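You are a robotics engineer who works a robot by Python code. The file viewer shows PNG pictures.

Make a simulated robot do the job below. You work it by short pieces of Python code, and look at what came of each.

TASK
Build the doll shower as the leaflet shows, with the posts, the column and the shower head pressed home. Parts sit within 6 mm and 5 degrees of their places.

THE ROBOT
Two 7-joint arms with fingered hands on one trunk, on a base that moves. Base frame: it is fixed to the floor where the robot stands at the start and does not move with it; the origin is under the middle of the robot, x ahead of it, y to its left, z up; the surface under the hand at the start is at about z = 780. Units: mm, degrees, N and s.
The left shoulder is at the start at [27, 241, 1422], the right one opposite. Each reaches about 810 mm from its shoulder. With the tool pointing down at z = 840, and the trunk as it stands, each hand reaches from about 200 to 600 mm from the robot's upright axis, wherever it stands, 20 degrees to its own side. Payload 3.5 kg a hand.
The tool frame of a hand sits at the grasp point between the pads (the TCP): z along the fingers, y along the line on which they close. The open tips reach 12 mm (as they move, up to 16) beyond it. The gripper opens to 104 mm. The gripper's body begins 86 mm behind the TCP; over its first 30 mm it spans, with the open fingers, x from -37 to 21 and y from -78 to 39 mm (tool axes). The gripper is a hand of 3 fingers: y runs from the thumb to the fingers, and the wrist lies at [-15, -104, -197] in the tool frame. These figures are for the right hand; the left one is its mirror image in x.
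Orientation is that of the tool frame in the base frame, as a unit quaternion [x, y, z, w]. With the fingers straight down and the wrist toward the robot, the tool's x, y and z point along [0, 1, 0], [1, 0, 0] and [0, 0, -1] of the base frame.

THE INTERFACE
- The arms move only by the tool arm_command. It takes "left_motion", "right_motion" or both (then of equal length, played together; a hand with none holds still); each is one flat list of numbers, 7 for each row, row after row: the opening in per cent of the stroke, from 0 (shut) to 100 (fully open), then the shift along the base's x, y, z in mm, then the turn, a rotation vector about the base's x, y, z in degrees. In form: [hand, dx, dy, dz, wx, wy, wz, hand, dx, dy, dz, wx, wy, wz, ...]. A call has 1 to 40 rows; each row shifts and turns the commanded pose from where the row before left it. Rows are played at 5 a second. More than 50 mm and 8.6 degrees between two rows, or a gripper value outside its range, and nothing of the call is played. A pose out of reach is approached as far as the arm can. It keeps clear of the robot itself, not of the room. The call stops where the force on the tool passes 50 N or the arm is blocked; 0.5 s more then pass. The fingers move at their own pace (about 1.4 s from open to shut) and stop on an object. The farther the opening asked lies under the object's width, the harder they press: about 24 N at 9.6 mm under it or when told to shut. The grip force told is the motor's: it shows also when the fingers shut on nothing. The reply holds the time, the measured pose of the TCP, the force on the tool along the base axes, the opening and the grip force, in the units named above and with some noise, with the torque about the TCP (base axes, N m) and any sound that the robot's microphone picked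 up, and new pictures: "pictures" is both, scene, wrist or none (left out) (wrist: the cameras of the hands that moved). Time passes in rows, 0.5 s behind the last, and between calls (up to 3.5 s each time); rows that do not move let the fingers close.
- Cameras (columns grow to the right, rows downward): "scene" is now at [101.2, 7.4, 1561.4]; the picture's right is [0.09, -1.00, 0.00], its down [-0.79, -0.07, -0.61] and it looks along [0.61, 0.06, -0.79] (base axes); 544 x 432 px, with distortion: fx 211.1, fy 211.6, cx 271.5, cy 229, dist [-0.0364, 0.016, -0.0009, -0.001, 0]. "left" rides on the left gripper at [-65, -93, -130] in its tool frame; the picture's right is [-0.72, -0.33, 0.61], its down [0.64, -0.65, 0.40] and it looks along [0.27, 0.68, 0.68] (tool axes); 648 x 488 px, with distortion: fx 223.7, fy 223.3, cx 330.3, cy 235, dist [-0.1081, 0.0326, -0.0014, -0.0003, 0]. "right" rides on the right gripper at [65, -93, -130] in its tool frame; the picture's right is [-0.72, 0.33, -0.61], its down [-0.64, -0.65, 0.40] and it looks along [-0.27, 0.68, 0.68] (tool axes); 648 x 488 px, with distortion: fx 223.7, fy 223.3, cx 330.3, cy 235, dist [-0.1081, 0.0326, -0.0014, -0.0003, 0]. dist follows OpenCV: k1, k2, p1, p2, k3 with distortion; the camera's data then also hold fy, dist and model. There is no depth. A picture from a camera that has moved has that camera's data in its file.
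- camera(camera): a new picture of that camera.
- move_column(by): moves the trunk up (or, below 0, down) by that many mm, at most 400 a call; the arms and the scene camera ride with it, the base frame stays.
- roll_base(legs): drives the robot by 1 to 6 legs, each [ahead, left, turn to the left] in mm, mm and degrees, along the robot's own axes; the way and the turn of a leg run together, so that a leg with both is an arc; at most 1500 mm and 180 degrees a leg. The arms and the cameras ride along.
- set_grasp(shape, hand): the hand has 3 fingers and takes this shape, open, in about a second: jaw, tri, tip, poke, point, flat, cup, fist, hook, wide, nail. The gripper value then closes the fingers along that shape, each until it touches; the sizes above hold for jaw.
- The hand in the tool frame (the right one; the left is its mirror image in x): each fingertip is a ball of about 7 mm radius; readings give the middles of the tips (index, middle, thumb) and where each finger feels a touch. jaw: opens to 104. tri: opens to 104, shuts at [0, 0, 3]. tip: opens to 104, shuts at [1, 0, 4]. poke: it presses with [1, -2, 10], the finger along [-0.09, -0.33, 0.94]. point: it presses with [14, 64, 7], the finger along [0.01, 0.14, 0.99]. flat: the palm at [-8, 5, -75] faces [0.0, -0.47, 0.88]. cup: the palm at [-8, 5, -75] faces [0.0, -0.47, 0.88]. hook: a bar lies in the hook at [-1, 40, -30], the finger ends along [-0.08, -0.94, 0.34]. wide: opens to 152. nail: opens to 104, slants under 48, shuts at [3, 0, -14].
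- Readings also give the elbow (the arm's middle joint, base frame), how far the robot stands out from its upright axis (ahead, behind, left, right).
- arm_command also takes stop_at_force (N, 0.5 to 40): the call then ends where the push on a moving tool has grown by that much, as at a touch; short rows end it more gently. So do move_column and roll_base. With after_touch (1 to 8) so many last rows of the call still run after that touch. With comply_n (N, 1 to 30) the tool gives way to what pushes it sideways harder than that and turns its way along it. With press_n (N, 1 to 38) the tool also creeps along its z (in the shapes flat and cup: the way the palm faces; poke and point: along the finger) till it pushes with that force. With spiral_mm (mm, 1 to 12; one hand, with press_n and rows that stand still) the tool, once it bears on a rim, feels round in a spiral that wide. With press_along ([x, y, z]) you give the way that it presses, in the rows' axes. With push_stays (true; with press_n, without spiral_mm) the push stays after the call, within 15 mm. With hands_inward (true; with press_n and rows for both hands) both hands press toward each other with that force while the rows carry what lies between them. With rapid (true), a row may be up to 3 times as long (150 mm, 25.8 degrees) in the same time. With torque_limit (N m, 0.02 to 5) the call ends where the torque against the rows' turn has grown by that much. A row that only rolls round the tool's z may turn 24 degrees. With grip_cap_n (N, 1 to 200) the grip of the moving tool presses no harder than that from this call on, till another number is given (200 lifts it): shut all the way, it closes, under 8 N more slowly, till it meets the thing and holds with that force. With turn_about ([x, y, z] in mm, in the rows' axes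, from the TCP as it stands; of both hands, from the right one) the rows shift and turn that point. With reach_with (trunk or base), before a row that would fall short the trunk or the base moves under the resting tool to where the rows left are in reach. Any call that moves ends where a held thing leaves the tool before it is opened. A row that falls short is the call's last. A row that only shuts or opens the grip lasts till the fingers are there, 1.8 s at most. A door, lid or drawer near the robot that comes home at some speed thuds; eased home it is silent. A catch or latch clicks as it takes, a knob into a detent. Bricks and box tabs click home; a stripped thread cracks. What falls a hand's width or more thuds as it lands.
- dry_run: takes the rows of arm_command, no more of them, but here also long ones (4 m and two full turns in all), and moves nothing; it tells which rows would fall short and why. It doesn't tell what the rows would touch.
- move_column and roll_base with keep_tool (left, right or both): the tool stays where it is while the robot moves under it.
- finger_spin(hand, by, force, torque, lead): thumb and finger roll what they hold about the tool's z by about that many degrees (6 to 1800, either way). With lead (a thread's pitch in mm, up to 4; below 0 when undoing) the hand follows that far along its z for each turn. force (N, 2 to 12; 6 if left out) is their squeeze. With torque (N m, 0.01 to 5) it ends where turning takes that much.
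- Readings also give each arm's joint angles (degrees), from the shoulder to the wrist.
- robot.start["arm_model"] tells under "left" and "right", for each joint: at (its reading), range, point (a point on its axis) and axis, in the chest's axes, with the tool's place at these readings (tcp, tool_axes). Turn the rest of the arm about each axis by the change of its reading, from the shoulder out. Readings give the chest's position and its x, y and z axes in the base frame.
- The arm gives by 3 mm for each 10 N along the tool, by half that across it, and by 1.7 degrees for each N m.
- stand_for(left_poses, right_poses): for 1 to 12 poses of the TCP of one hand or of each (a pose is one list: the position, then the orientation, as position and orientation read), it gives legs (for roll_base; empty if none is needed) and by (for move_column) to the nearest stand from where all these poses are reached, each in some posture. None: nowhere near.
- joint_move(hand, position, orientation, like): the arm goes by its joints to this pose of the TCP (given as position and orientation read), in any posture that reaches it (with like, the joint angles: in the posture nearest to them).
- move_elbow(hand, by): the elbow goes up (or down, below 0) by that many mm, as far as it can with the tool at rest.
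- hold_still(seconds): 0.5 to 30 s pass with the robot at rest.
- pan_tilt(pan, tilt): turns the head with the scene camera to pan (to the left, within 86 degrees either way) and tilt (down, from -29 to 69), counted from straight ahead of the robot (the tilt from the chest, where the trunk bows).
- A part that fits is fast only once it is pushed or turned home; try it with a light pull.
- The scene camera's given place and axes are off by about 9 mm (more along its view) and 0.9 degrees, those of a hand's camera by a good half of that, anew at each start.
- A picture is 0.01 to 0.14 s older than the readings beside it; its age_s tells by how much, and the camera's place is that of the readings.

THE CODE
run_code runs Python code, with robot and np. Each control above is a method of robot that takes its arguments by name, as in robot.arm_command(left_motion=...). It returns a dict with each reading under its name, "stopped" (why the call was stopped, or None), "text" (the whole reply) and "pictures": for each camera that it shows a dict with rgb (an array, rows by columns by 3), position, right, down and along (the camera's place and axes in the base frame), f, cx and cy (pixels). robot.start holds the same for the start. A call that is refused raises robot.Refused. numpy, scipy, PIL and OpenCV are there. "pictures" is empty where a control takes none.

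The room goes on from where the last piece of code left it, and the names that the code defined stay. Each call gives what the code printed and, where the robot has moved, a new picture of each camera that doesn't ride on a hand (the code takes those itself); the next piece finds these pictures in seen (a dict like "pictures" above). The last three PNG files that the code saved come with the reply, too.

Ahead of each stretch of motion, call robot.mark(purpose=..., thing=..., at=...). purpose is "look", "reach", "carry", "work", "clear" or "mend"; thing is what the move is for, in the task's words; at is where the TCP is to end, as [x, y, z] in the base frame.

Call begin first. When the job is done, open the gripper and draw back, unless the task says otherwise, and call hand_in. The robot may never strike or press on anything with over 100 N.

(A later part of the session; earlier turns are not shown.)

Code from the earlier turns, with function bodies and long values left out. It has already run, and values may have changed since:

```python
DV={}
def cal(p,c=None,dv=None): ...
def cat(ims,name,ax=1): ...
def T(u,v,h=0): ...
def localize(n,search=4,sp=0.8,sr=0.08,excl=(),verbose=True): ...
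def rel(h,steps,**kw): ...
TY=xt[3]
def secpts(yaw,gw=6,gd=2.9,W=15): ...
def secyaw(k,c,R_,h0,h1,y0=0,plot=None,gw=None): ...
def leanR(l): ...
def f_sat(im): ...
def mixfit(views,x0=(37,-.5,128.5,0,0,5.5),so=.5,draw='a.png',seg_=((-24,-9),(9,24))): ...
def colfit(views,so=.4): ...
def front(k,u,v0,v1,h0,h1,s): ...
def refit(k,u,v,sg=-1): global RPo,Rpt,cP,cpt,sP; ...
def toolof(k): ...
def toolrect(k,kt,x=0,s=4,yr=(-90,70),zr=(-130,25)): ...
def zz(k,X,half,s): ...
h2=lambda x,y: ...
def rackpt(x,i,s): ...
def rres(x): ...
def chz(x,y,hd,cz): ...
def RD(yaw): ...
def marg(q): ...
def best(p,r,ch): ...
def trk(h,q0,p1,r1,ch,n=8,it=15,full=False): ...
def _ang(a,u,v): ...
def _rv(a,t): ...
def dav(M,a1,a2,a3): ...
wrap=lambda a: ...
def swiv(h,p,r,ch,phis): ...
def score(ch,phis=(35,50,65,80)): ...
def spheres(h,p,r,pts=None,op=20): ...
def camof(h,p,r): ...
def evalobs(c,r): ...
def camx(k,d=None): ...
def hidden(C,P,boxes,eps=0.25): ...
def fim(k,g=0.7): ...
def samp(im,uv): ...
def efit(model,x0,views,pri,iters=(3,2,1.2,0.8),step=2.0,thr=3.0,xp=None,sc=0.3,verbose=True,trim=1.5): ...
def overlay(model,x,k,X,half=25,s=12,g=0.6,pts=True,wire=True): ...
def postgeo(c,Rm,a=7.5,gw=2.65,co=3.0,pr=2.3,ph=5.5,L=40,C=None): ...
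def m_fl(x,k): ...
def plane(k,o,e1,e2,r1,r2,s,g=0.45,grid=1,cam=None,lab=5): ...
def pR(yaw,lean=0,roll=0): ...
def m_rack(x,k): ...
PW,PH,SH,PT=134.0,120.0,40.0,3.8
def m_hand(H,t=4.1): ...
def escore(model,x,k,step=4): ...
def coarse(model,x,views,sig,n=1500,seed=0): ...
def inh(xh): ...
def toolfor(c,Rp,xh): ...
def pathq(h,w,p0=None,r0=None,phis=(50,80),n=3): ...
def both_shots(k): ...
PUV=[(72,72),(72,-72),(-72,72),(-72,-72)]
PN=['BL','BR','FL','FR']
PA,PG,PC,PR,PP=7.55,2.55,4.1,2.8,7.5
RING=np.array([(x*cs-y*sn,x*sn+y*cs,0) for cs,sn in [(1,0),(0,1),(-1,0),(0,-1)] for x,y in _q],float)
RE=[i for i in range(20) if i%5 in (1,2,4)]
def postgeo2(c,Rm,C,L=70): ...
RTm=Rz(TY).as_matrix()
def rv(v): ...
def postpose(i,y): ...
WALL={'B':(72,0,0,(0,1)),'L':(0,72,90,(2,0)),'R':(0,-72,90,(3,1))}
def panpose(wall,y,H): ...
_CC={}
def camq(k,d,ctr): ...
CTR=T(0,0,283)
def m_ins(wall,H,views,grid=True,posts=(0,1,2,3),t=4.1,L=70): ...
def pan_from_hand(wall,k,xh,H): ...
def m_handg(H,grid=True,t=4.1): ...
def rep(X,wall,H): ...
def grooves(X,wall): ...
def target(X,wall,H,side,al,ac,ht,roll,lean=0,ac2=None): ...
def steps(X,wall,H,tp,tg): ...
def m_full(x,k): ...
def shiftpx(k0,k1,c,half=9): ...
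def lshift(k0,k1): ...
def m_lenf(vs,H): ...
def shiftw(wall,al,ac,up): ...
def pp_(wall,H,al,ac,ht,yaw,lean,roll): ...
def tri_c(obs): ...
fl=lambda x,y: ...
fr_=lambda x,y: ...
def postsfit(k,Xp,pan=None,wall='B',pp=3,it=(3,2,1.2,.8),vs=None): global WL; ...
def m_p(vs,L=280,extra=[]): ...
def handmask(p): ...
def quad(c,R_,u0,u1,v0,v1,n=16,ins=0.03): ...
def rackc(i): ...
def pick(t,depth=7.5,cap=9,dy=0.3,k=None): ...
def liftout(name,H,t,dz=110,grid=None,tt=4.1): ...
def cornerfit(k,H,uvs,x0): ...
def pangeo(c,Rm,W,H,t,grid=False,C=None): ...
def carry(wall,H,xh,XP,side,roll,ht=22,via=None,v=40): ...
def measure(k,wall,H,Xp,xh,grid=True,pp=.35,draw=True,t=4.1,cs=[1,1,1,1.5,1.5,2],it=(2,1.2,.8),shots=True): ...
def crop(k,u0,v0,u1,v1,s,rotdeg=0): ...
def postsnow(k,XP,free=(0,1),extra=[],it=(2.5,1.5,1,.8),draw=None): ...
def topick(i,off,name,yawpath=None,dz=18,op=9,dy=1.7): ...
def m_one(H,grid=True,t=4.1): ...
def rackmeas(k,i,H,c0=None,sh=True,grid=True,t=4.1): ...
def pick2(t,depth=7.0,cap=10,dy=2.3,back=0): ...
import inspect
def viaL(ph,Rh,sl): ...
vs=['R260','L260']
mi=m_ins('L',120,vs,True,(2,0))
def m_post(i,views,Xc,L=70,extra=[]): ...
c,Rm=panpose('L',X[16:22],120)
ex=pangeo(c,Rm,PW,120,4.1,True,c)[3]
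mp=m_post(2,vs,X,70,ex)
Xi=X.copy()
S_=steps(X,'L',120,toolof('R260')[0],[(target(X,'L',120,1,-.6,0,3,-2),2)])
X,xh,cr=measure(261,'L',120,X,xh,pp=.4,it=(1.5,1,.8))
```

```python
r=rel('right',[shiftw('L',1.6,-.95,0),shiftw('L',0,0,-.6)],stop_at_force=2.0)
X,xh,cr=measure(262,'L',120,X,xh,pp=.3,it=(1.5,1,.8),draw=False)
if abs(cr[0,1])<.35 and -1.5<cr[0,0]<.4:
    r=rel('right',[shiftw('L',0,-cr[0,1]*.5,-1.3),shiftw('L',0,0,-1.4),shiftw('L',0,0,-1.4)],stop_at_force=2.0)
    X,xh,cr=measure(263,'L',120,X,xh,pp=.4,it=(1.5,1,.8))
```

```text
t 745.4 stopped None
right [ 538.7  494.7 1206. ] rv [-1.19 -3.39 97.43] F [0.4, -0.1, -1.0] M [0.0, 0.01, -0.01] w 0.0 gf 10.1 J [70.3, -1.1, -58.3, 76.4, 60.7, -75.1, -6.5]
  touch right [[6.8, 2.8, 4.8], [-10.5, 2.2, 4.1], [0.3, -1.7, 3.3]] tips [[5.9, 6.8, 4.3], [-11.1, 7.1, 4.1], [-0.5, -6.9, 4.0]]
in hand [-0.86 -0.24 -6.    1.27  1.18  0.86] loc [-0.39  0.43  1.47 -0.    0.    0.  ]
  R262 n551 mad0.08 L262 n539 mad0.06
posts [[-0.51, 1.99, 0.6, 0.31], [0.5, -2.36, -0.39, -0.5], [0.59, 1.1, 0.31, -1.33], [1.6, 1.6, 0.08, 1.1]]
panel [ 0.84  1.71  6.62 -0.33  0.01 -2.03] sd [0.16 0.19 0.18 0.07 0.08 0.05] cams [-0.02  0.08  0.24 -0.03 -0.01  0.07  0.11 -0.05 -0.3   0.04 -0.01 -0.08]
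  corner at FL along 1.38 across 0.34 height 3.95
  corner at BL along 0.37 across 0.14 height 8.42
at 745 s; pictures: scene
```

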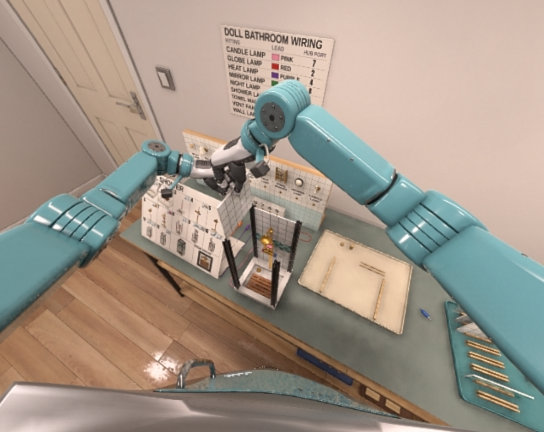

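```python
def look2(k,X,wall='L',H=120,grid=True):
    vs=['R%d'%k,'L%d'%k]; ps=WALL[wall][3]; mi=m_ins(wall,H,vs,grid,ps)
    pt=lambda i:T(PUV[i][0]*.95,PUV[i][1],287)
    cat([np.hstack([overlay(mi,X,vs[0],pt(i),22,14,0.5,False) for i in ps]),np.hstack([overlay(mi,X,vs[1],pt(i),*((44,7) if (i==2) else (22,14)),0.5,False) for i in ps])],'a.png',0)
look2(262,X)
vs=['R262','L262']; mi=m_ins('L',120,vs,True,(2,0))
cat([overlay(mi,X,'L262',(440,130),(180,130),4,0.7,True)],'b.png')
```

```text
at 745 s; pictures: a.png, b.png
```

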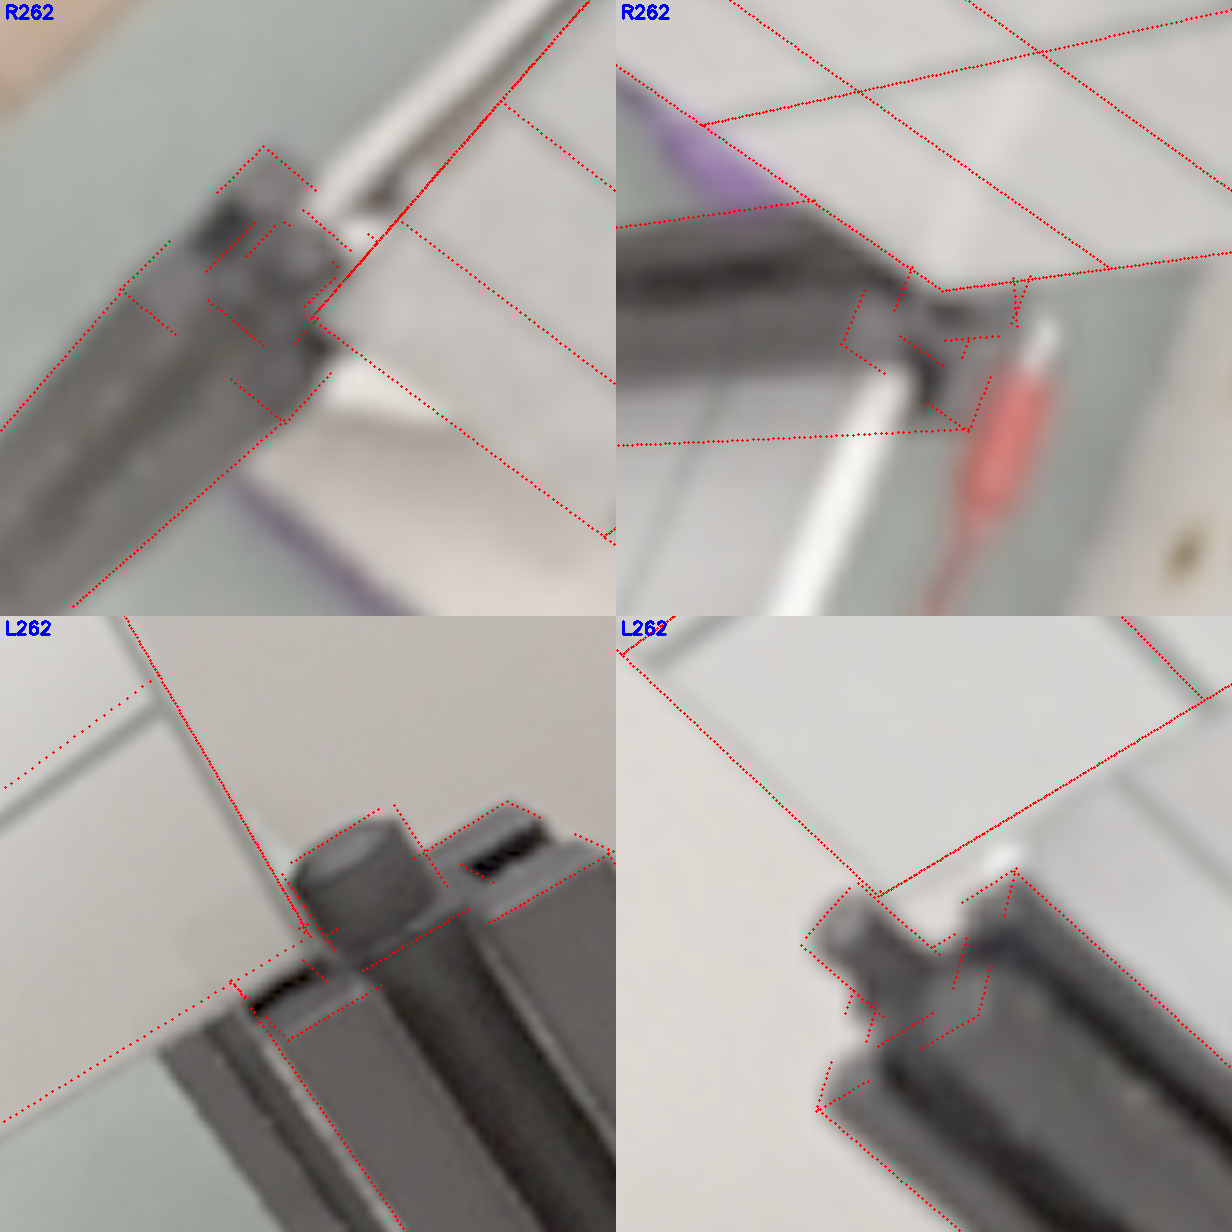

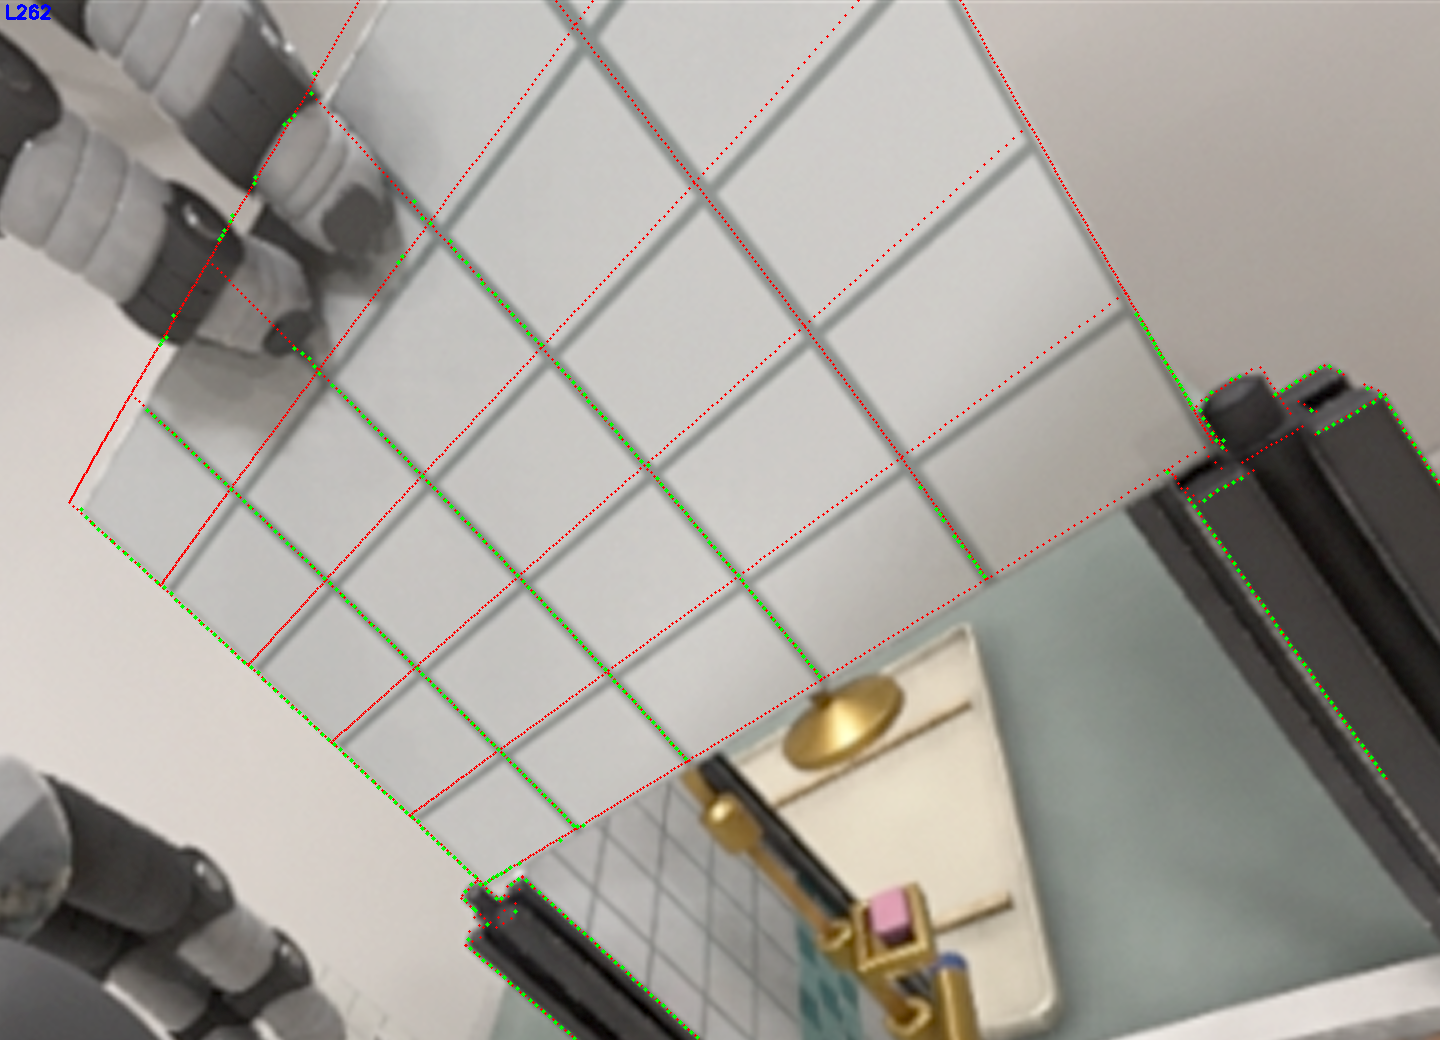

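```python
def measure2(k,wall,H,Xp,xh,grid=True,pp=.35,draw=True,t=4.1,cs=[1,1,1,1.5,1.5,2],it=(1.5,1,.8),shots=True,pre=(5,3,2,1)):
    vs=['R%d'%k,'L%d'%k]; mh=m_handg(H,grid,t)
    if shots: both_shots(k)
    for q in vs: localize(q,verbose=False); _CC.pop(q,None)
    d=DV.pop(vs[0]); _CC.pop(vs[0],None)
    xh=efit(mh,coarse(mh,xh,vs[:1],cs,400),vs[:1],[3]*6,iters=(1.5,1,.8),step=3,verbose=False); print('in hand',np.round(xh,2),'loc',np.round(d,2))
    y=pan_from_hand(wall,vs[0],xh,H); DV[vs[0]]=d
    R0=RD(TY+WALL[wall][2]); X0=np.r_[Xp[:16],y,np.zeros(12)]; X0[16:19]+=R0.inv().apply(d[:3])*[1,1,-1]
    ps=WALL[wall][3]; mi=m_ins(wall,H,vs,grid,ps,t)
    def mpn(x,q):
        cam,A,B,pol,bx=mi(x,q); n=len(pangeo(*panpose(wall,x[16:22],H),PW,H,t,grid,cam['position'])[0]); return cam,A[-n:],B[-n:],pol[-n:],bx
    X1=efit(mpn,X0,vs[1:],np.r_[[0]*16,[1,.7,1,.15,.15,.15],[0]*12],iters=pre,step=4,verbose=False); dd=X1[16:22]-X0[16:22]; print('L shift',np.round(dd,2))
    Xs=X0.copy(); Xs[16:19]=X1[16:19]; Xs[22:25]=CSG*R0.apply(dd[:3]*[1,1,-1])
    pri=np.r_[np.ravel([[pp,pp,.15,.5] if i in ps else [0]*4 for i in range(4)]),[4,4,4,3,3,3],[.7,.7,.7,.07,.07,.07],[.4,.4,.4,.07,.07,.07]]
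    X=efit(mi,Xs,vs,pri,iters=(2.2,)+tuple(it),step=2,trim=1.2,xp=X0); cr=rep(X,wall,H)
    if draw: look2(k,X,wall,H,grid)
    return X,xh,cr
CSG=1 if (camq('R262',np.array([1.,0,0,0,0,0]),CTR)['position']-cal('R262')['position'])[0]>0 else -1; print(CSG)
X,xh,cr=measure2(262,'L',120,X,xh,shots=False,pp=.3)
```

```text
1
in hand [-0.85 -0.24 -6.    1.27  1.18  0.86] loc [-0.39  0.43  1.47 -0.    0.    0.  ]
L shift [-1.16 -0.9  -4.55 -0.4   0.11 -0.06]
  R262 n558 mad0.10 L262 n1060 mad0.09
posts [[-0.41, 1.71, 0.57, 0.24], [0.5, -2.36, -0.39, -0.5], [0.39, 1.28, 0.39, 2.03], [1.6, 1.6, 0.08, 1.1]]
panel [ 0.56  1.17  4.83 -0.38  0.08 -2.05] sd [0.17 0.2  0.15 0.06 0.07 0.04] cams [ 0.3  -0.47 -1.3  -0.03 -0.01  0.13 -0.48  0.48  0.13  0.04  0.06 -0.15]
  corner at FL along 0.90 across -0.74 height 2.05
  corner at BL along 0.19 across -0.07 height 6.67
at 745 s; pictures: a.png
```

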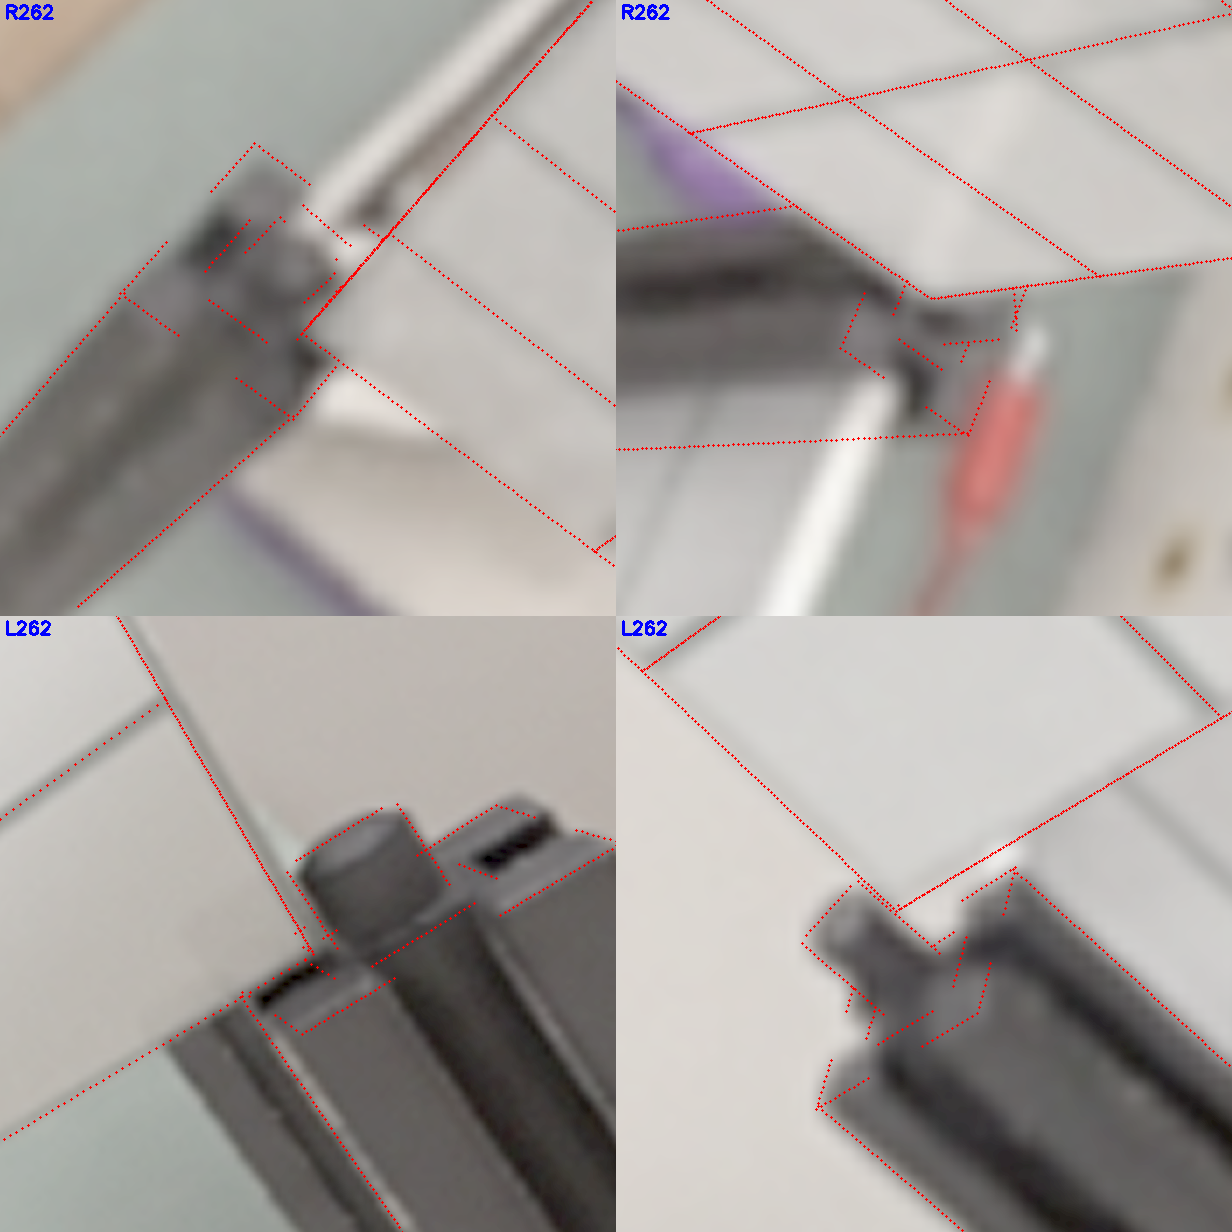

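```python
src=inspect.getsource(measure2).replace("[pp,pp,.15,.5] if i in ps","[pp,pp,.1,PYAW[i]] if i in ps").replace("[.7,.7,.7,.07,.07,.07],[.4,.4,.4,.07,.07,.07]","[.8,.8,.8,.08,.08,.08],[.4,.4,.4,.07,.07,.07]").replace("pri,iters=(2.2,)+tuple(it)","pri,iters=tuple(it)").replace("[1,.7,1,.15,.15,.15]","[1,.05,1,.05,.05,.15]")
import linecache
def define(src,name):
    fn='<def %s %d>'%(name,len(linecache.cache)); linecache.cache[fn]=(len(src),None,src.splitlines(True),fn); exec(compile(src,fn,'exec'),globals())
define(src,'measure2'); PYAW=[.3,.3,.02,.3]
X[8:12]=[.55,1.15,.28,-1.33]; X[0:4]=[-.5,1.95,.6,.3]
for k in (260,261,262):
    X_,xh,cr=measure2(k,'L',120,X,xh,shots=False,pp=.3,draw=(k==262))
```

```text
in hand [-0.85 -0.27 -6.03  1.26  1.11  0.92] loc [ 0.78 -0.34  0.29 -0.01  0.05 -0.05]
L shift [-0.44  0.03 -1.47 -0.07  0.04 -0.13]
  R260 n540 mad0.10 L260 n1092 mad0.09
posts [[-0.2, 1.7, 0.58, 0.29], [0.5, -2.36, -0.39, -0.5], [0.37, 1.3, 0.32, -1.33], [1.6, 1.6, 0.08, 1.1]]
panel [-1.26 -0.76  6.33 -1.23  0.06 -2.15] sd [0.17 0.21 0.14 0.07 0.07 0.04] cams [ 0.65 -0.73 -1.25 -0.07 -0.04  0.24 -0.26  0.35  0.02  0.05 -0.03 -0.16]
  corner at FL along -0.95 across -3.40 height 3.51
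  corner at BL along -1.40 across -1.00 height 8.26
in hand [-0.86 -0.15 -5.86  1.31  1.16  0.76] loc [ 0.74  0.72  0.06 -0.07  0.11  0.01]
L shift [-0.47 -0.17 -0.91 -0.01 -0.12  0.01]
  R261 n555 mad0.10 L261 n1074 mad0.10
posts [[-0.46, 1.94, 0.59, 0.31], [0.5, -2.36, -0.39, -0.5], [0.49, 1.11, 0.3, -1.33], [1.6, 1.6, 0.08, 1.1]]
panel [-2.05  2.36  4.98 -0.37  0.1  -2.17] sd [0.17 0.2  0.13 0.07 0.07 0.04] cams [ 0.   -0.06 -0.68 -0.07  0.02  0.13 -0.05  0.13 -0.05  0.05 -0.02 -0.12]
  corner at FL along -1.61 across 0.93 height 2.14
  corner at BL along -2.46 across 0.88 height 6.93
in hand [-0.86 -0.24 -6.    1.27  1.18  0.86] loc [-0.39  0.43  1.47 -0.    0.    0.  ]
L shift [-0.66 -0.01 -4.47 -0.04  0.03  0.05]
  R262 n568 mad0.09 L262 n1074 mad0.10
posts [[-0.36, 1.89, 0.59, 0.3], [0.5, -2.36, -0.39, -0.5], [0.45, 1.15, 0.32, -1.33], [1.6, 1.6, 0.08, 1.1]]
panel [ 0.72  1.46  4.65 -0.37  0.16 -2.08] sd [0.17 0.2  0.13 0.07 0.07 0.04] cams [ 0.05 -0.28 -1.24 -0.08 -0.01  0.14 -0.06  0.2  -0.12  0.06 -0.02 -0.12]
  corner at FL along 1.13 across -0.00 height 1.91
  corner at BL along 0.41 across 0.03 height 6.50
at 745 s; pictures: a.png
```

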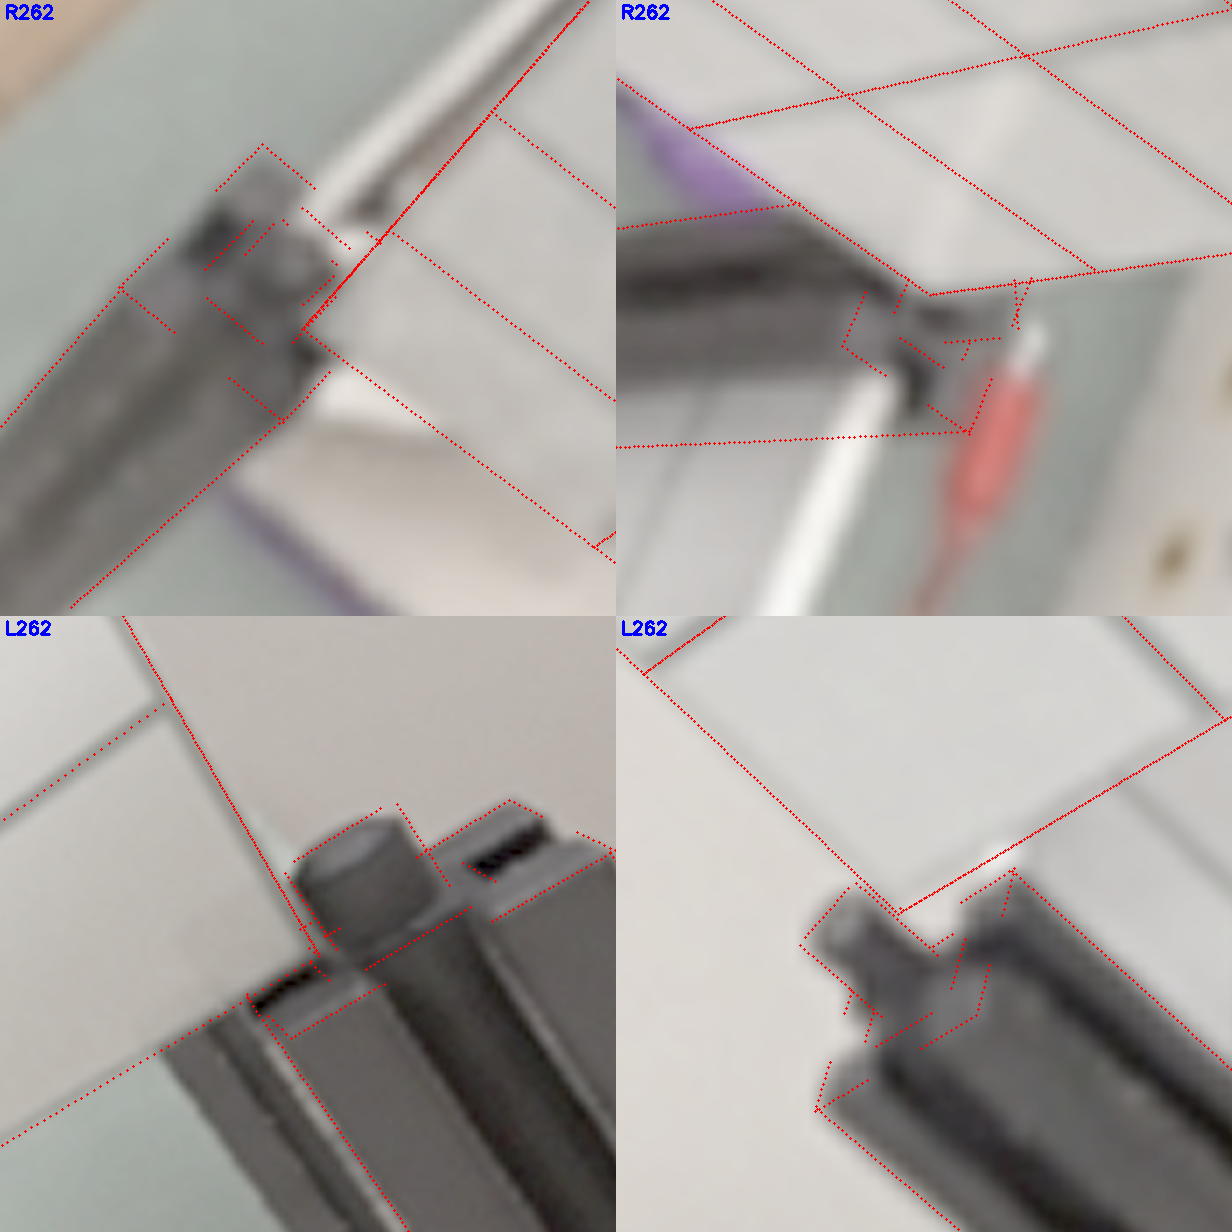

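```python
X=X_
r=rel('right',[shiftw('L',-1.5,0,-.5)],stop_at_force=2.0)
X,xh,cr=measure2(263,'L',120,X,xh,pp=.3,draw=False)
if abs(cr[0,1])<.4 and -1.8<cr[0,0]<.4:
    dn=cr[0,2]+2.7
    r=rel('right',[shiftw('L',0,-cr[0,1]*.5,-dn/3),shiftw('L',0,0,-dn/3),shiftw('L',0,0,-dn/3)],stop_at_force=2.0)
    X,xh,cr=measure2(264,'L',120,X,xh,pp=.4)
```

```text
t 745.9 stopped None
right [ 541.2  494.2 1206. ] rv [-1.19 -3.39 97.43] F [-0.1, 0.2, -0.5] M [0.0, -0.03, -0.03] w 0.0 gf 9.6 J [70.3, -1.0, -58.3, 76.2, 60.8, -75.1, -6.8]
  touch right [[6.8, 2.8, 4.5], [-10.7, 2.7, 3.7], [0.5, -1.9, 4.7]] tips [[5.9, 6.8, 4.3], [-11.1, 7.1, 4.1], [-0.5, -6.9, 4.0]]
in hand [-0.85 -0.21 -5.93  1.29  1.17  0.74] loc [-0.22  0.57  0.28 -0.09 -0.02 -0.02]
L shift [-0.13 -0.09 -2.26  0.03 -0.06 -0.  ]
  R263 n554 mad0.10 L263 n1084 mad0.10
posts [[-0.31, 1.83, 0.59, 0.28], [0.5, -2.36, -0.39, -0.5], [0.46, 1.14, 0.34, -1.33], [1.6, 1.6, 0.08, 1.1]]
panel [-1.02  1.01  4.23 -0.33  0.18 -2.22] sd [0.17 0.2  0.13 0.07 0.07 0.04] cams [ 0.09 -0.32 -0.88 -0.09 -0.02  0.14 -0.08  0.2  -0.05  0.06 -0.02 -0.13]
  corner at FL along -0.61 across -0.40 height 1.31
  corner at BL along -1.28 across -0.41 height 6.23
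t 747.0 stopped None
right [ 540.7  493.8 1201.3] rv [-1.28 -3.3  97.43] F [-0.9, 0.0, -0.9] M [0.01, 0.03, 0.02] w 0.0 gf 10.1 J [69.9, -1.0, -58.4, 76.1, 60.6, -74.7, -6.9]
  touch right [[7.0, 2.1, 3.3], [-10.2, 2.3, 3.4], [0.7, -2.1, 3.2]] tips [[7.0, 6.8, 4.5], [-9.8, 7.3, 4.3], [0.8, -7.2, 3.7]]
in hand [-0.43 -0.13 -5.96  1.68  1.41  0.87] loc [ 0.67 -0.37  0.7  -0.02  0.05 -0.01]
L shift [-0.49  0.07 -2.37 -0.07  0.06 -0.06]
  R264 n548 mad0.10 L264 n1068 mad0.09
posts [[-0.06, 1.46, 0.58, 0.27], [0.5, -2.36, -0.39, -0.5], [0.39, 1.4, 0.36, -1.33], [1.6, 1.6, 0.08, 1.1]]
panel [-0.83  0.12  0.29  0.03  0.33 -2.08] sd [0.19 0.23 0.14 0.07 0.07 0.04] cams [ 0.58 -0.78 -1.35 -0.06 -0.01  0.19 -0.25  0.3   0.1   0.04 -0.02 -0.12]
  corner at FL along -0.48 across -1.15 height -2.50
  corner at BL along -0.84 across -1.33 height 2.14
at 747 s; pictures: scene, a.png
```

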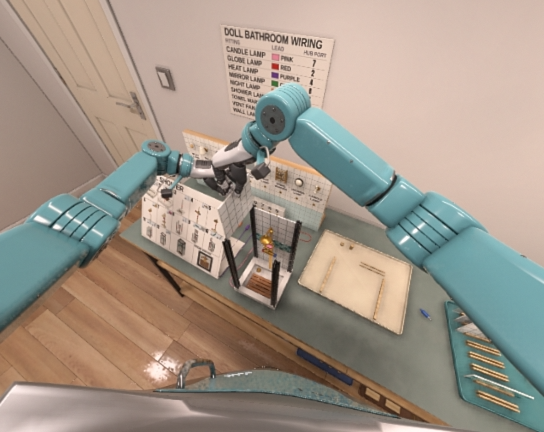

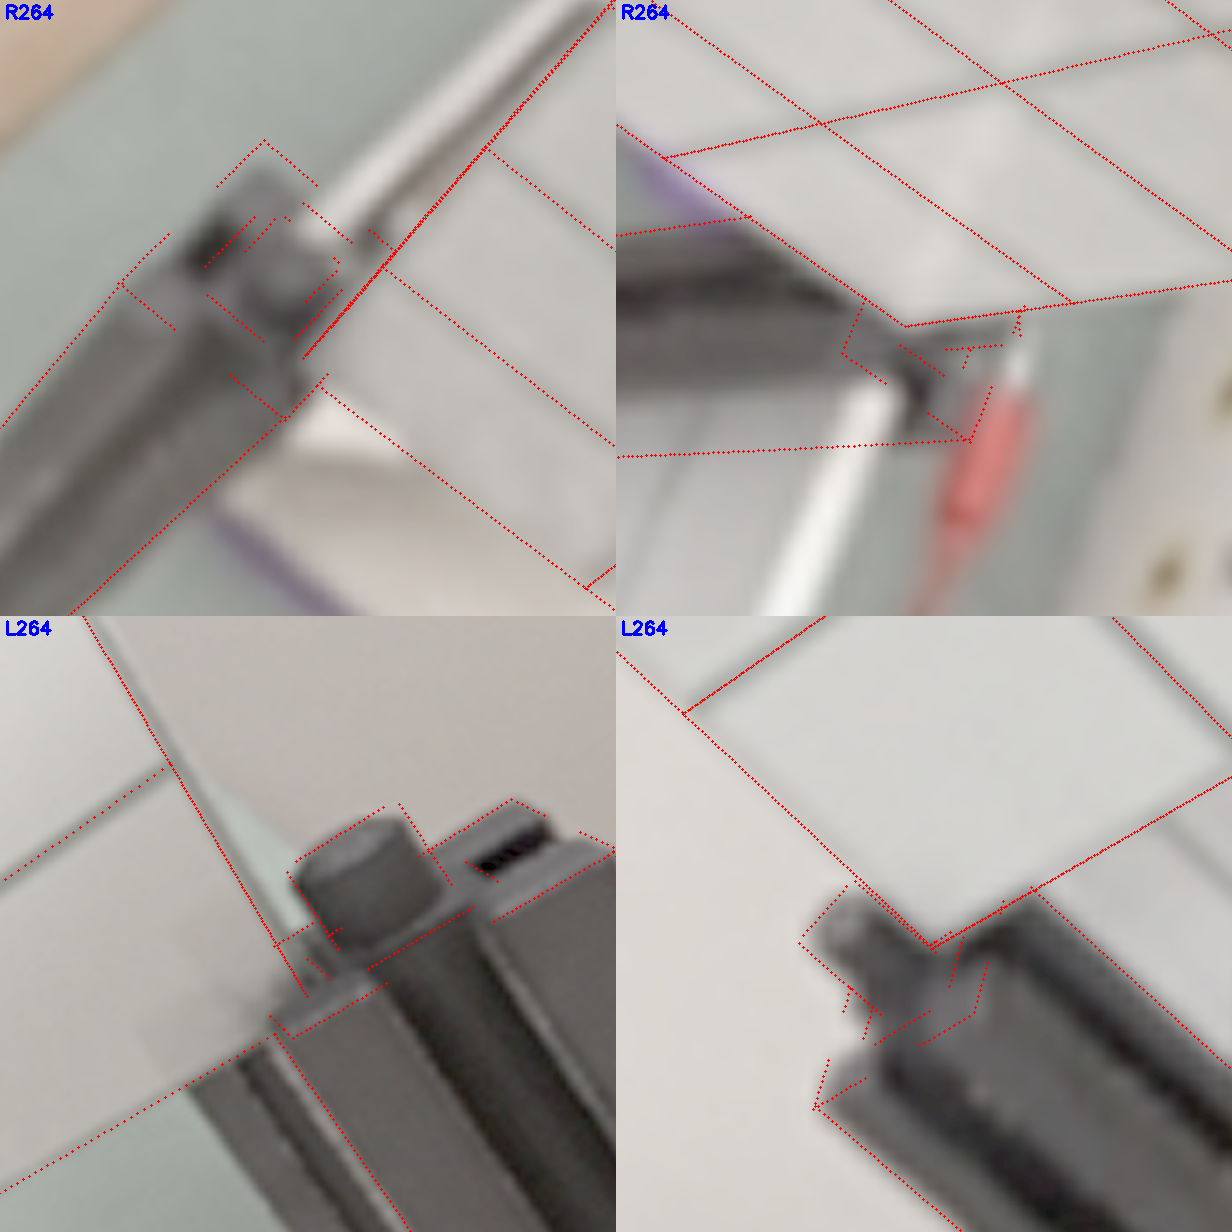

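```python
def clipseg(A,B,c,R):
    o=[]
    for j,(a,b) in enumerate(zip(A,B)):
        d=b-a; L=np.linalg.norm(d); e=d/L; s=(c-a)@e; q=R*R-np.linalg.norm(a+e*s-c)**2
        if q<=0: continue
        s0,s1=max(0,s-np.sqrt(q)),min(L,s+np.sqrt(q))
        if s1-s0>3: o.append((j,s0/L,s1/L))
    return o
def localfit(k,X,wall,H,grid=True,t=4.1,R=55,draw=True,views=None,up=None):
    vs=['R%d'%k,'L%d'%k]; R0=RD(TY+WALL[wall][2]).as_matrix(); c,Rm=panpose(wall,X[16:22],H); out=[]; ims=[[],[]]
    for sg,i in zip((1,-1),WALL[wall][3]):
        pc,pRm=postpose(i,X[4*i:4*i+4]); g=pc-sg*(pRm@RTm.T@R0[:,0])*(72-PW/2); G={}
        for j,q in enumerate(vs):
            cam=camq(q,X[22+6*j:28+6*j],CTR); a,b,b_=postgeo2(pc,pRm,cam['position'],35); A,B,pol,bp=pangeo(c,Rm,PW,H,t,grid,cam['position']); cl=clipseg(A,B,g,R)
            G[q]=(cam,a,b,b_,np.array([A[n]+(B[n]-A[n])*s0 for n,s0,s1 in cl]),np.array([A[n]+(B[n]-A[n])*s1 for n,s0,s1 in cl]),[pol[n] for n,_,_ in cl],bp[0])
        def m(x,q):
            j=vs.index(q); cam,a,b,b_,A,B,pol,bp=G[q]; cam=dict(cam); cam['position']=cam['position']+x[3+3*j:6+3*j]; d=R0@(x[:3]*[1,1,-1])
            return cam,np.vstack([a,A+d]),np.vstack([b,B+d]),[0]*len(a)+pol,b_+[(bp[0]+d,bp[1],bp[2])]
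        x=efit(m,np.zeros(9),vs,[2,2,2]+[1]*6,iters=(1.6,1.2,.9,.8),step=1.5,trim=1.0,verbose=False)
        d=R0.T@(c+Rm@[sg*PW/2,0,H]-g); o=np.array([d[0],d[1],-d[2]])+x[:3]; out.append(o)
        print('  local',PN[i],'along %.2f across %.2f height %.2f'%tuple(o),'sd',np.round(efit.sd[:3],2),'cams',np.round(x[3:],1),[len(efit.M[q][0]) for q in vs])
        if draw:
            for j,q in enumerate(vs): ims[j].append(overlay(m,x,q,g+[0,0,3],*((44,7) if (i==2 and j==1) else (22,14)),0.5,False))
    if draw: cat([np.hstack(a) for a in ims],'a.png',0)
    return np.array(out)
cl=localfit(264,X,'L',120)
```

```text
local FL along -0.38 across -2.28 height -2.97 sd [0.04 0.26 0.13] cams [ 0.2 -1.1 -0.6 -0.  -0.1 -0.1] [130, 379]
  local BL along -0.73 across -1.01 height 2.28 sd [0.14 0.17 0.2 ] cams [-0.2  0.2  0.4  0.3 -0.3 -0.1] [113, 200]
at 747 s; pictures: a.png
```

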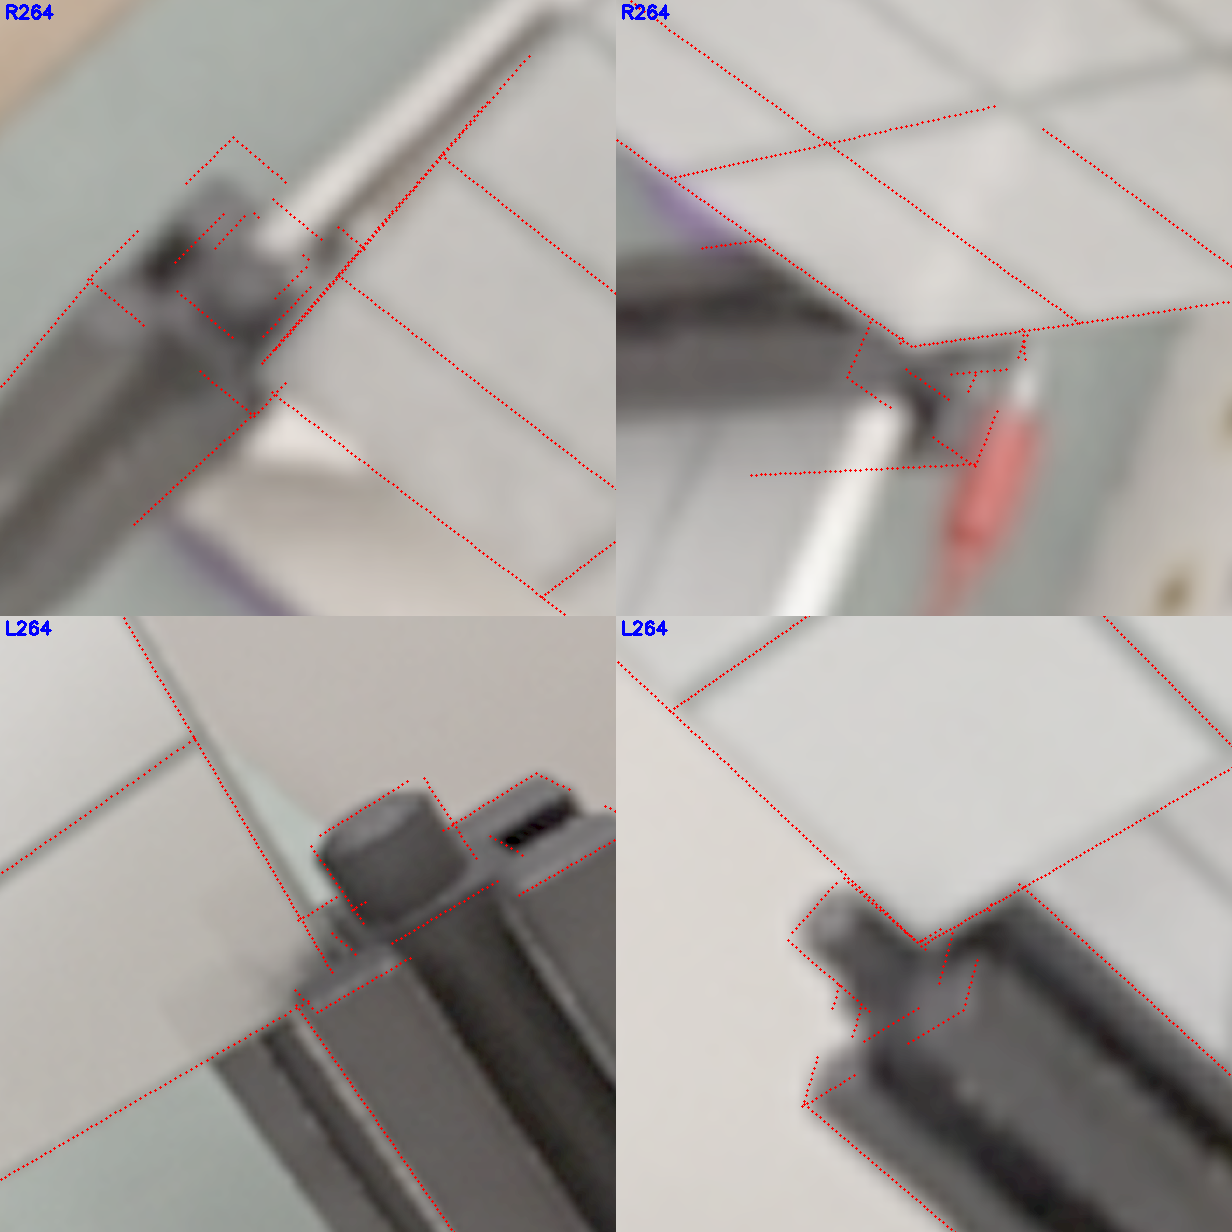

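```python
def localfit(k,X,wall,H,grid=True,t=4.1,R=55,draw=True,rng=2.6,dbg=False):
    vs=['R%d'%k,'L%d'%k]; R0=RD(TY+WALL[wall][2]).as_matrix(); c,Rm=panpose(wall,X[16:22],H); out=[]; ims=[[],[]]
    for sg,i in zip((1,-1),WALL[wall][3]):
        pc,pRm=postpose(i,X[4*i:4*i+4]); g=pc-sg*(pRm@RTm.T@R0[:,0])*(72-PW/2); rows_=[]; rhs=[]
        for j,q in enumerate(vs):
            cam=camq(q,X[22+6*j:28+6*j],CTR); C=cam['position']; a,b,b_=postgeo2(pc,pRm,C,16); A,B,pol,bp=pangeo(c,Rm,PW,H,t,grid,C); cl=clipseg(A,B,g,R)
            A2=np.array([A[n]+(B[n]-A[n])*s0 for n,s0,s1 in cl]);B2=np.array([A[n]+(B[n]-A[n])*s1 for n,s0,s1 in cl]);p2=[pol[n] for n,_,_ in cl]
            n_=(g-C)/np.linalg.norm(g-C); e1=R0[:,0]-n_*(n_@R0[:,0]); e1/=np.linalg.norm(e1); E=np.array([e1,np.cross(n_,e1)]); bx=b_+bp+EXB
            def mpo(x,q): d=x@E; return cam,a+d,b+d,[0]*len(a),[(u[0]+d,u[1],u[2]) for u in b_]+bp+EXB
            def mpa(x,q): d=x@E; return cam,A2+d,B2+d,p2,b_+[(u[0]+d,u[1],u[2]) for u in bp]+EXB
            rg=rng if j==0 else 1.0; gs=[np.array([u,v]) for u in np.arange(-rg/2,rg/2+.01,.33) for v in np.arange(-rg,rg+.01,.33)]; sc=[escore(mpo,x,q) for x in gs]; x0=gs[int(np.argmax(sc))]
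            xa=efit(mpo,x0,[q],[1,1],iters=(.9,.8),step=1.0,trim=.8,verbose=False); xb=efit(mpa,np.zeros(2),[q],[1,1],iters=(1.6,1,.8),step=1.5,trim=1.2,verbose=False)
            if dbg: print(PN[i],q,np.round(x0,2),np.round(xa,2),np.round(xb,2))
            wg=1.0 if j==0 or i!=2 else 2.5
            rows_.append(E*wg); rhs.append((xb-xa)*wg)
            if draw:
                def mm(x,q):
                    u,v=mpo(xa,q),mpa(xb,q); return cam,np.vstack([u[1],v[1]]),np.vstack([u[2],v[2]]),0,u[4][:len(b_)]+v[4][len(b_):]
                ims[j].append(overlay(mm,None,q,g+[0,0,3],*((44,7) if (i==2 and j==1) else (22,14)),0.5,False))
        M=np.vstack(rows_); y=np.concatenate(rhs); dd=np.linalg.lstsq(M,y,rcond=None)[0]
        d=R0.T@(c+Rm@[sg*PW/2,0,H]+dd-g); o=np.array([d[0],d[1],-d[2]]); out.append(o)
        print('  local',PN[i],'along %.2f across %.2f height %.2f'%tuple(o),'resid %.2f'%np.linalg.norm(M@dd-y))
    if draw: cat([np.hstack(a) for a in ims],'a.png',0)
    return np.array(out)
EXB=[]
cl=localfit(264,X,'L',120,dbg=True)
```

```text
FL R264 [-0.64 -1.28] [-0.7  -1.26] [0.22 0.04]
FL L264 [-0.17 -0.01] [-0.16 -0.02] [-0.04  0.07]
  local FL along -0.34 across -0.01 height -2.02 resid 0.84
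BL R264 [ 0.35 -2.27] [ 0.55 -2.41] [ 0.05 -0.06]
BL L264 [0.16 0.65] [0.15 0.24] [-0.02 -0.02]
  local BL along -0.38 across 0.30 height 3.55 resid 0.91
at 747 s; pictures: a.png
```

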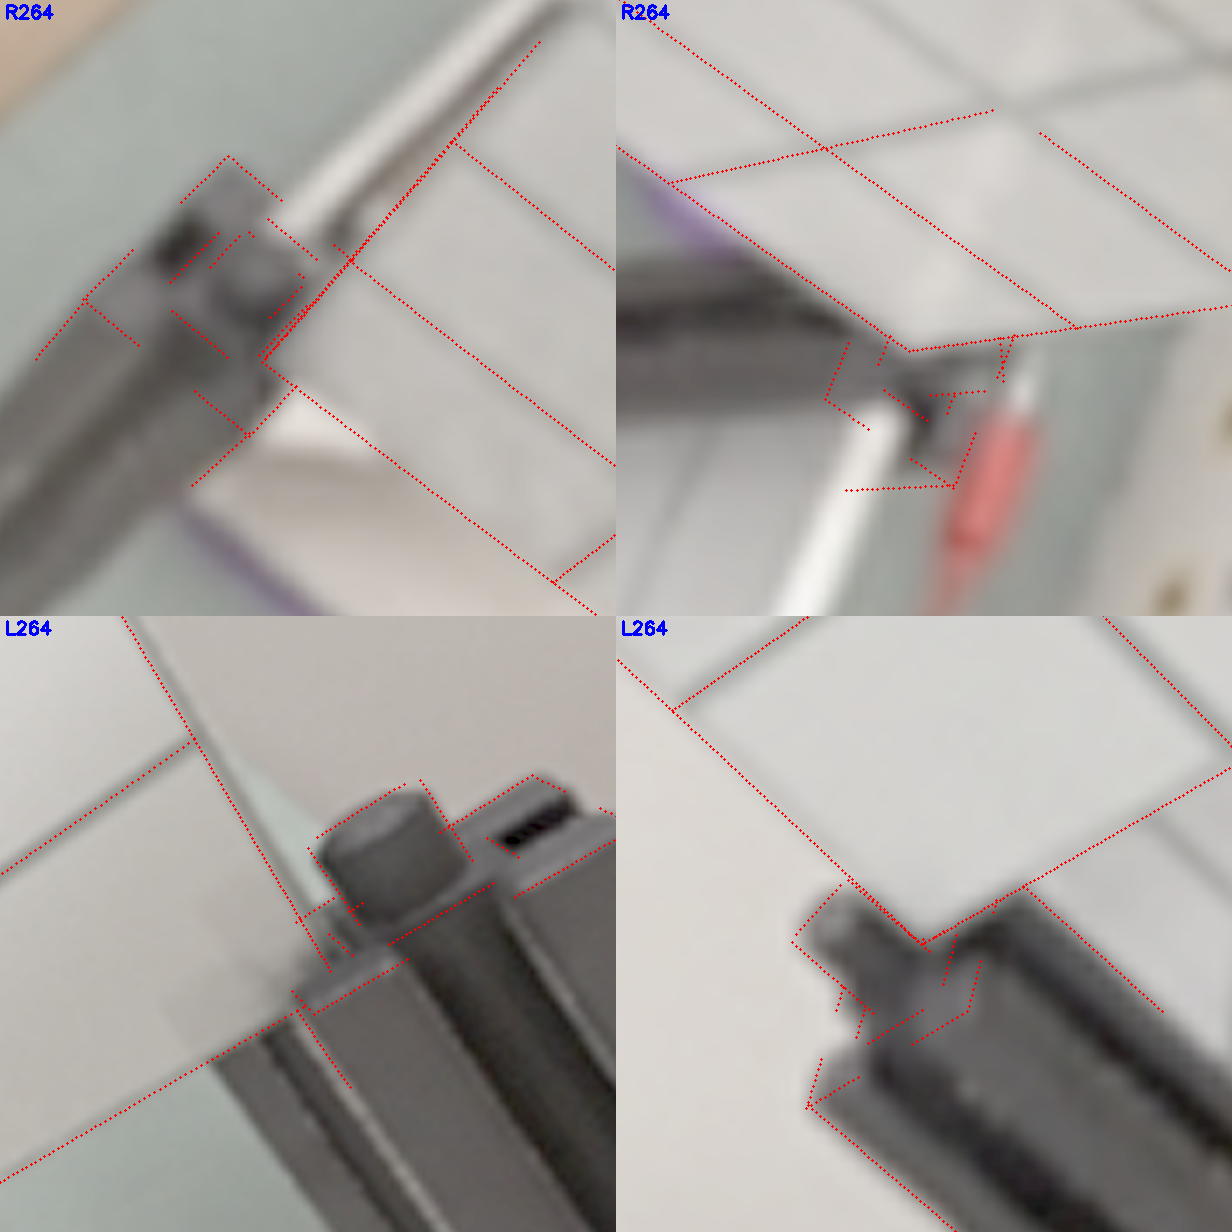

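```python
Xg=X.copy(); Xg[8:12]=[.46,1.14,.33,-1.33]; Xg[0:4]=[-.35,1.87,.59,.3]
r=rel('right',[shiftw('L',.9,.35,-.3),shiftw('L',.8,.35,-.3)],stop_at_force=2.0)
X,xh,cr=measure2(265,'L',120,Xg,xh,pp=.3,draw=False); cl=localfit(265,X,'L',120,dbg=True,rng=1.6)
```

```text
t 747.8 stopped None
right [ 538.8  495.6 1201.2] rv [-1.19 -3.39 97.43] F [-0.4, -0.1, -0.8] M [0.0, -0.01, 0.01] w 0.0 gf 9.3 J [69.8, -1.1, -58.6, 76.2, 60.4, -74.7, -6.7]
  touch right [[7.0, 3.0, 3.8], [-9.8, 1.8, 4.2], [1.4, -2.1, 3.6]] tips [[7.0, 6.8, 4.5], [-9.8, 7.3, 4.3], [0.8, -7.2, 3.7]]
in hand [-0.32 -0.07 -5.98  1.64  1.83  0.2 ] loc [ 0.54  0.2   0.24 -0.04  0.07 -0.03]
L shift [-0.12 -0.01 -1.55 -0.03  0.03 -0.  ]
  R265 n570 mad0.10 L265 n1078 mad0.11
posts [[-0.24, 1.77, 0.6, 0.3], [0.5, -2.36, -0.39, -0.5], [0.43, 1.15, 0.34, -1.33], [1.6, 1.6, 0.08, 1.1]]
panel [-0.3   0.79 -0.08  0.06  0.83 -2.71] sd [0.17 0.2  0.13 0.07 0.07 0.04] cams [-0.09 -0.22 -0.97 -0.12 -0.01  0.13 -0.04  0.19 -0.01  0.08 -0.01 -0.1 ]
  corner at FL along 0.05 across -0.22 height -3.58
  corner at BL along -0.47 across -0.97 height 2.49
FL R265 [-0.14 -0.28] [-0.19 -0.27] [0.13 0.05]
FL L265 [-0.17 -0.01] [-0.18 -0.01] [ 0.02 -0.02]
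  local FL along 0.26 across 0.06 height -3.42 resid 0.13
BL R265 [ 0.19 -1.6 ] [ 0.16 -1.96] [-0.03 -0.03]
BL L265 [0.16 0.65] [0.08 0.09] [-0.14 -0.16]
  local BL along 0.02 across 0.45 height 3.66 resid 0.54
at 748 s; pictures: scene, a.png
```

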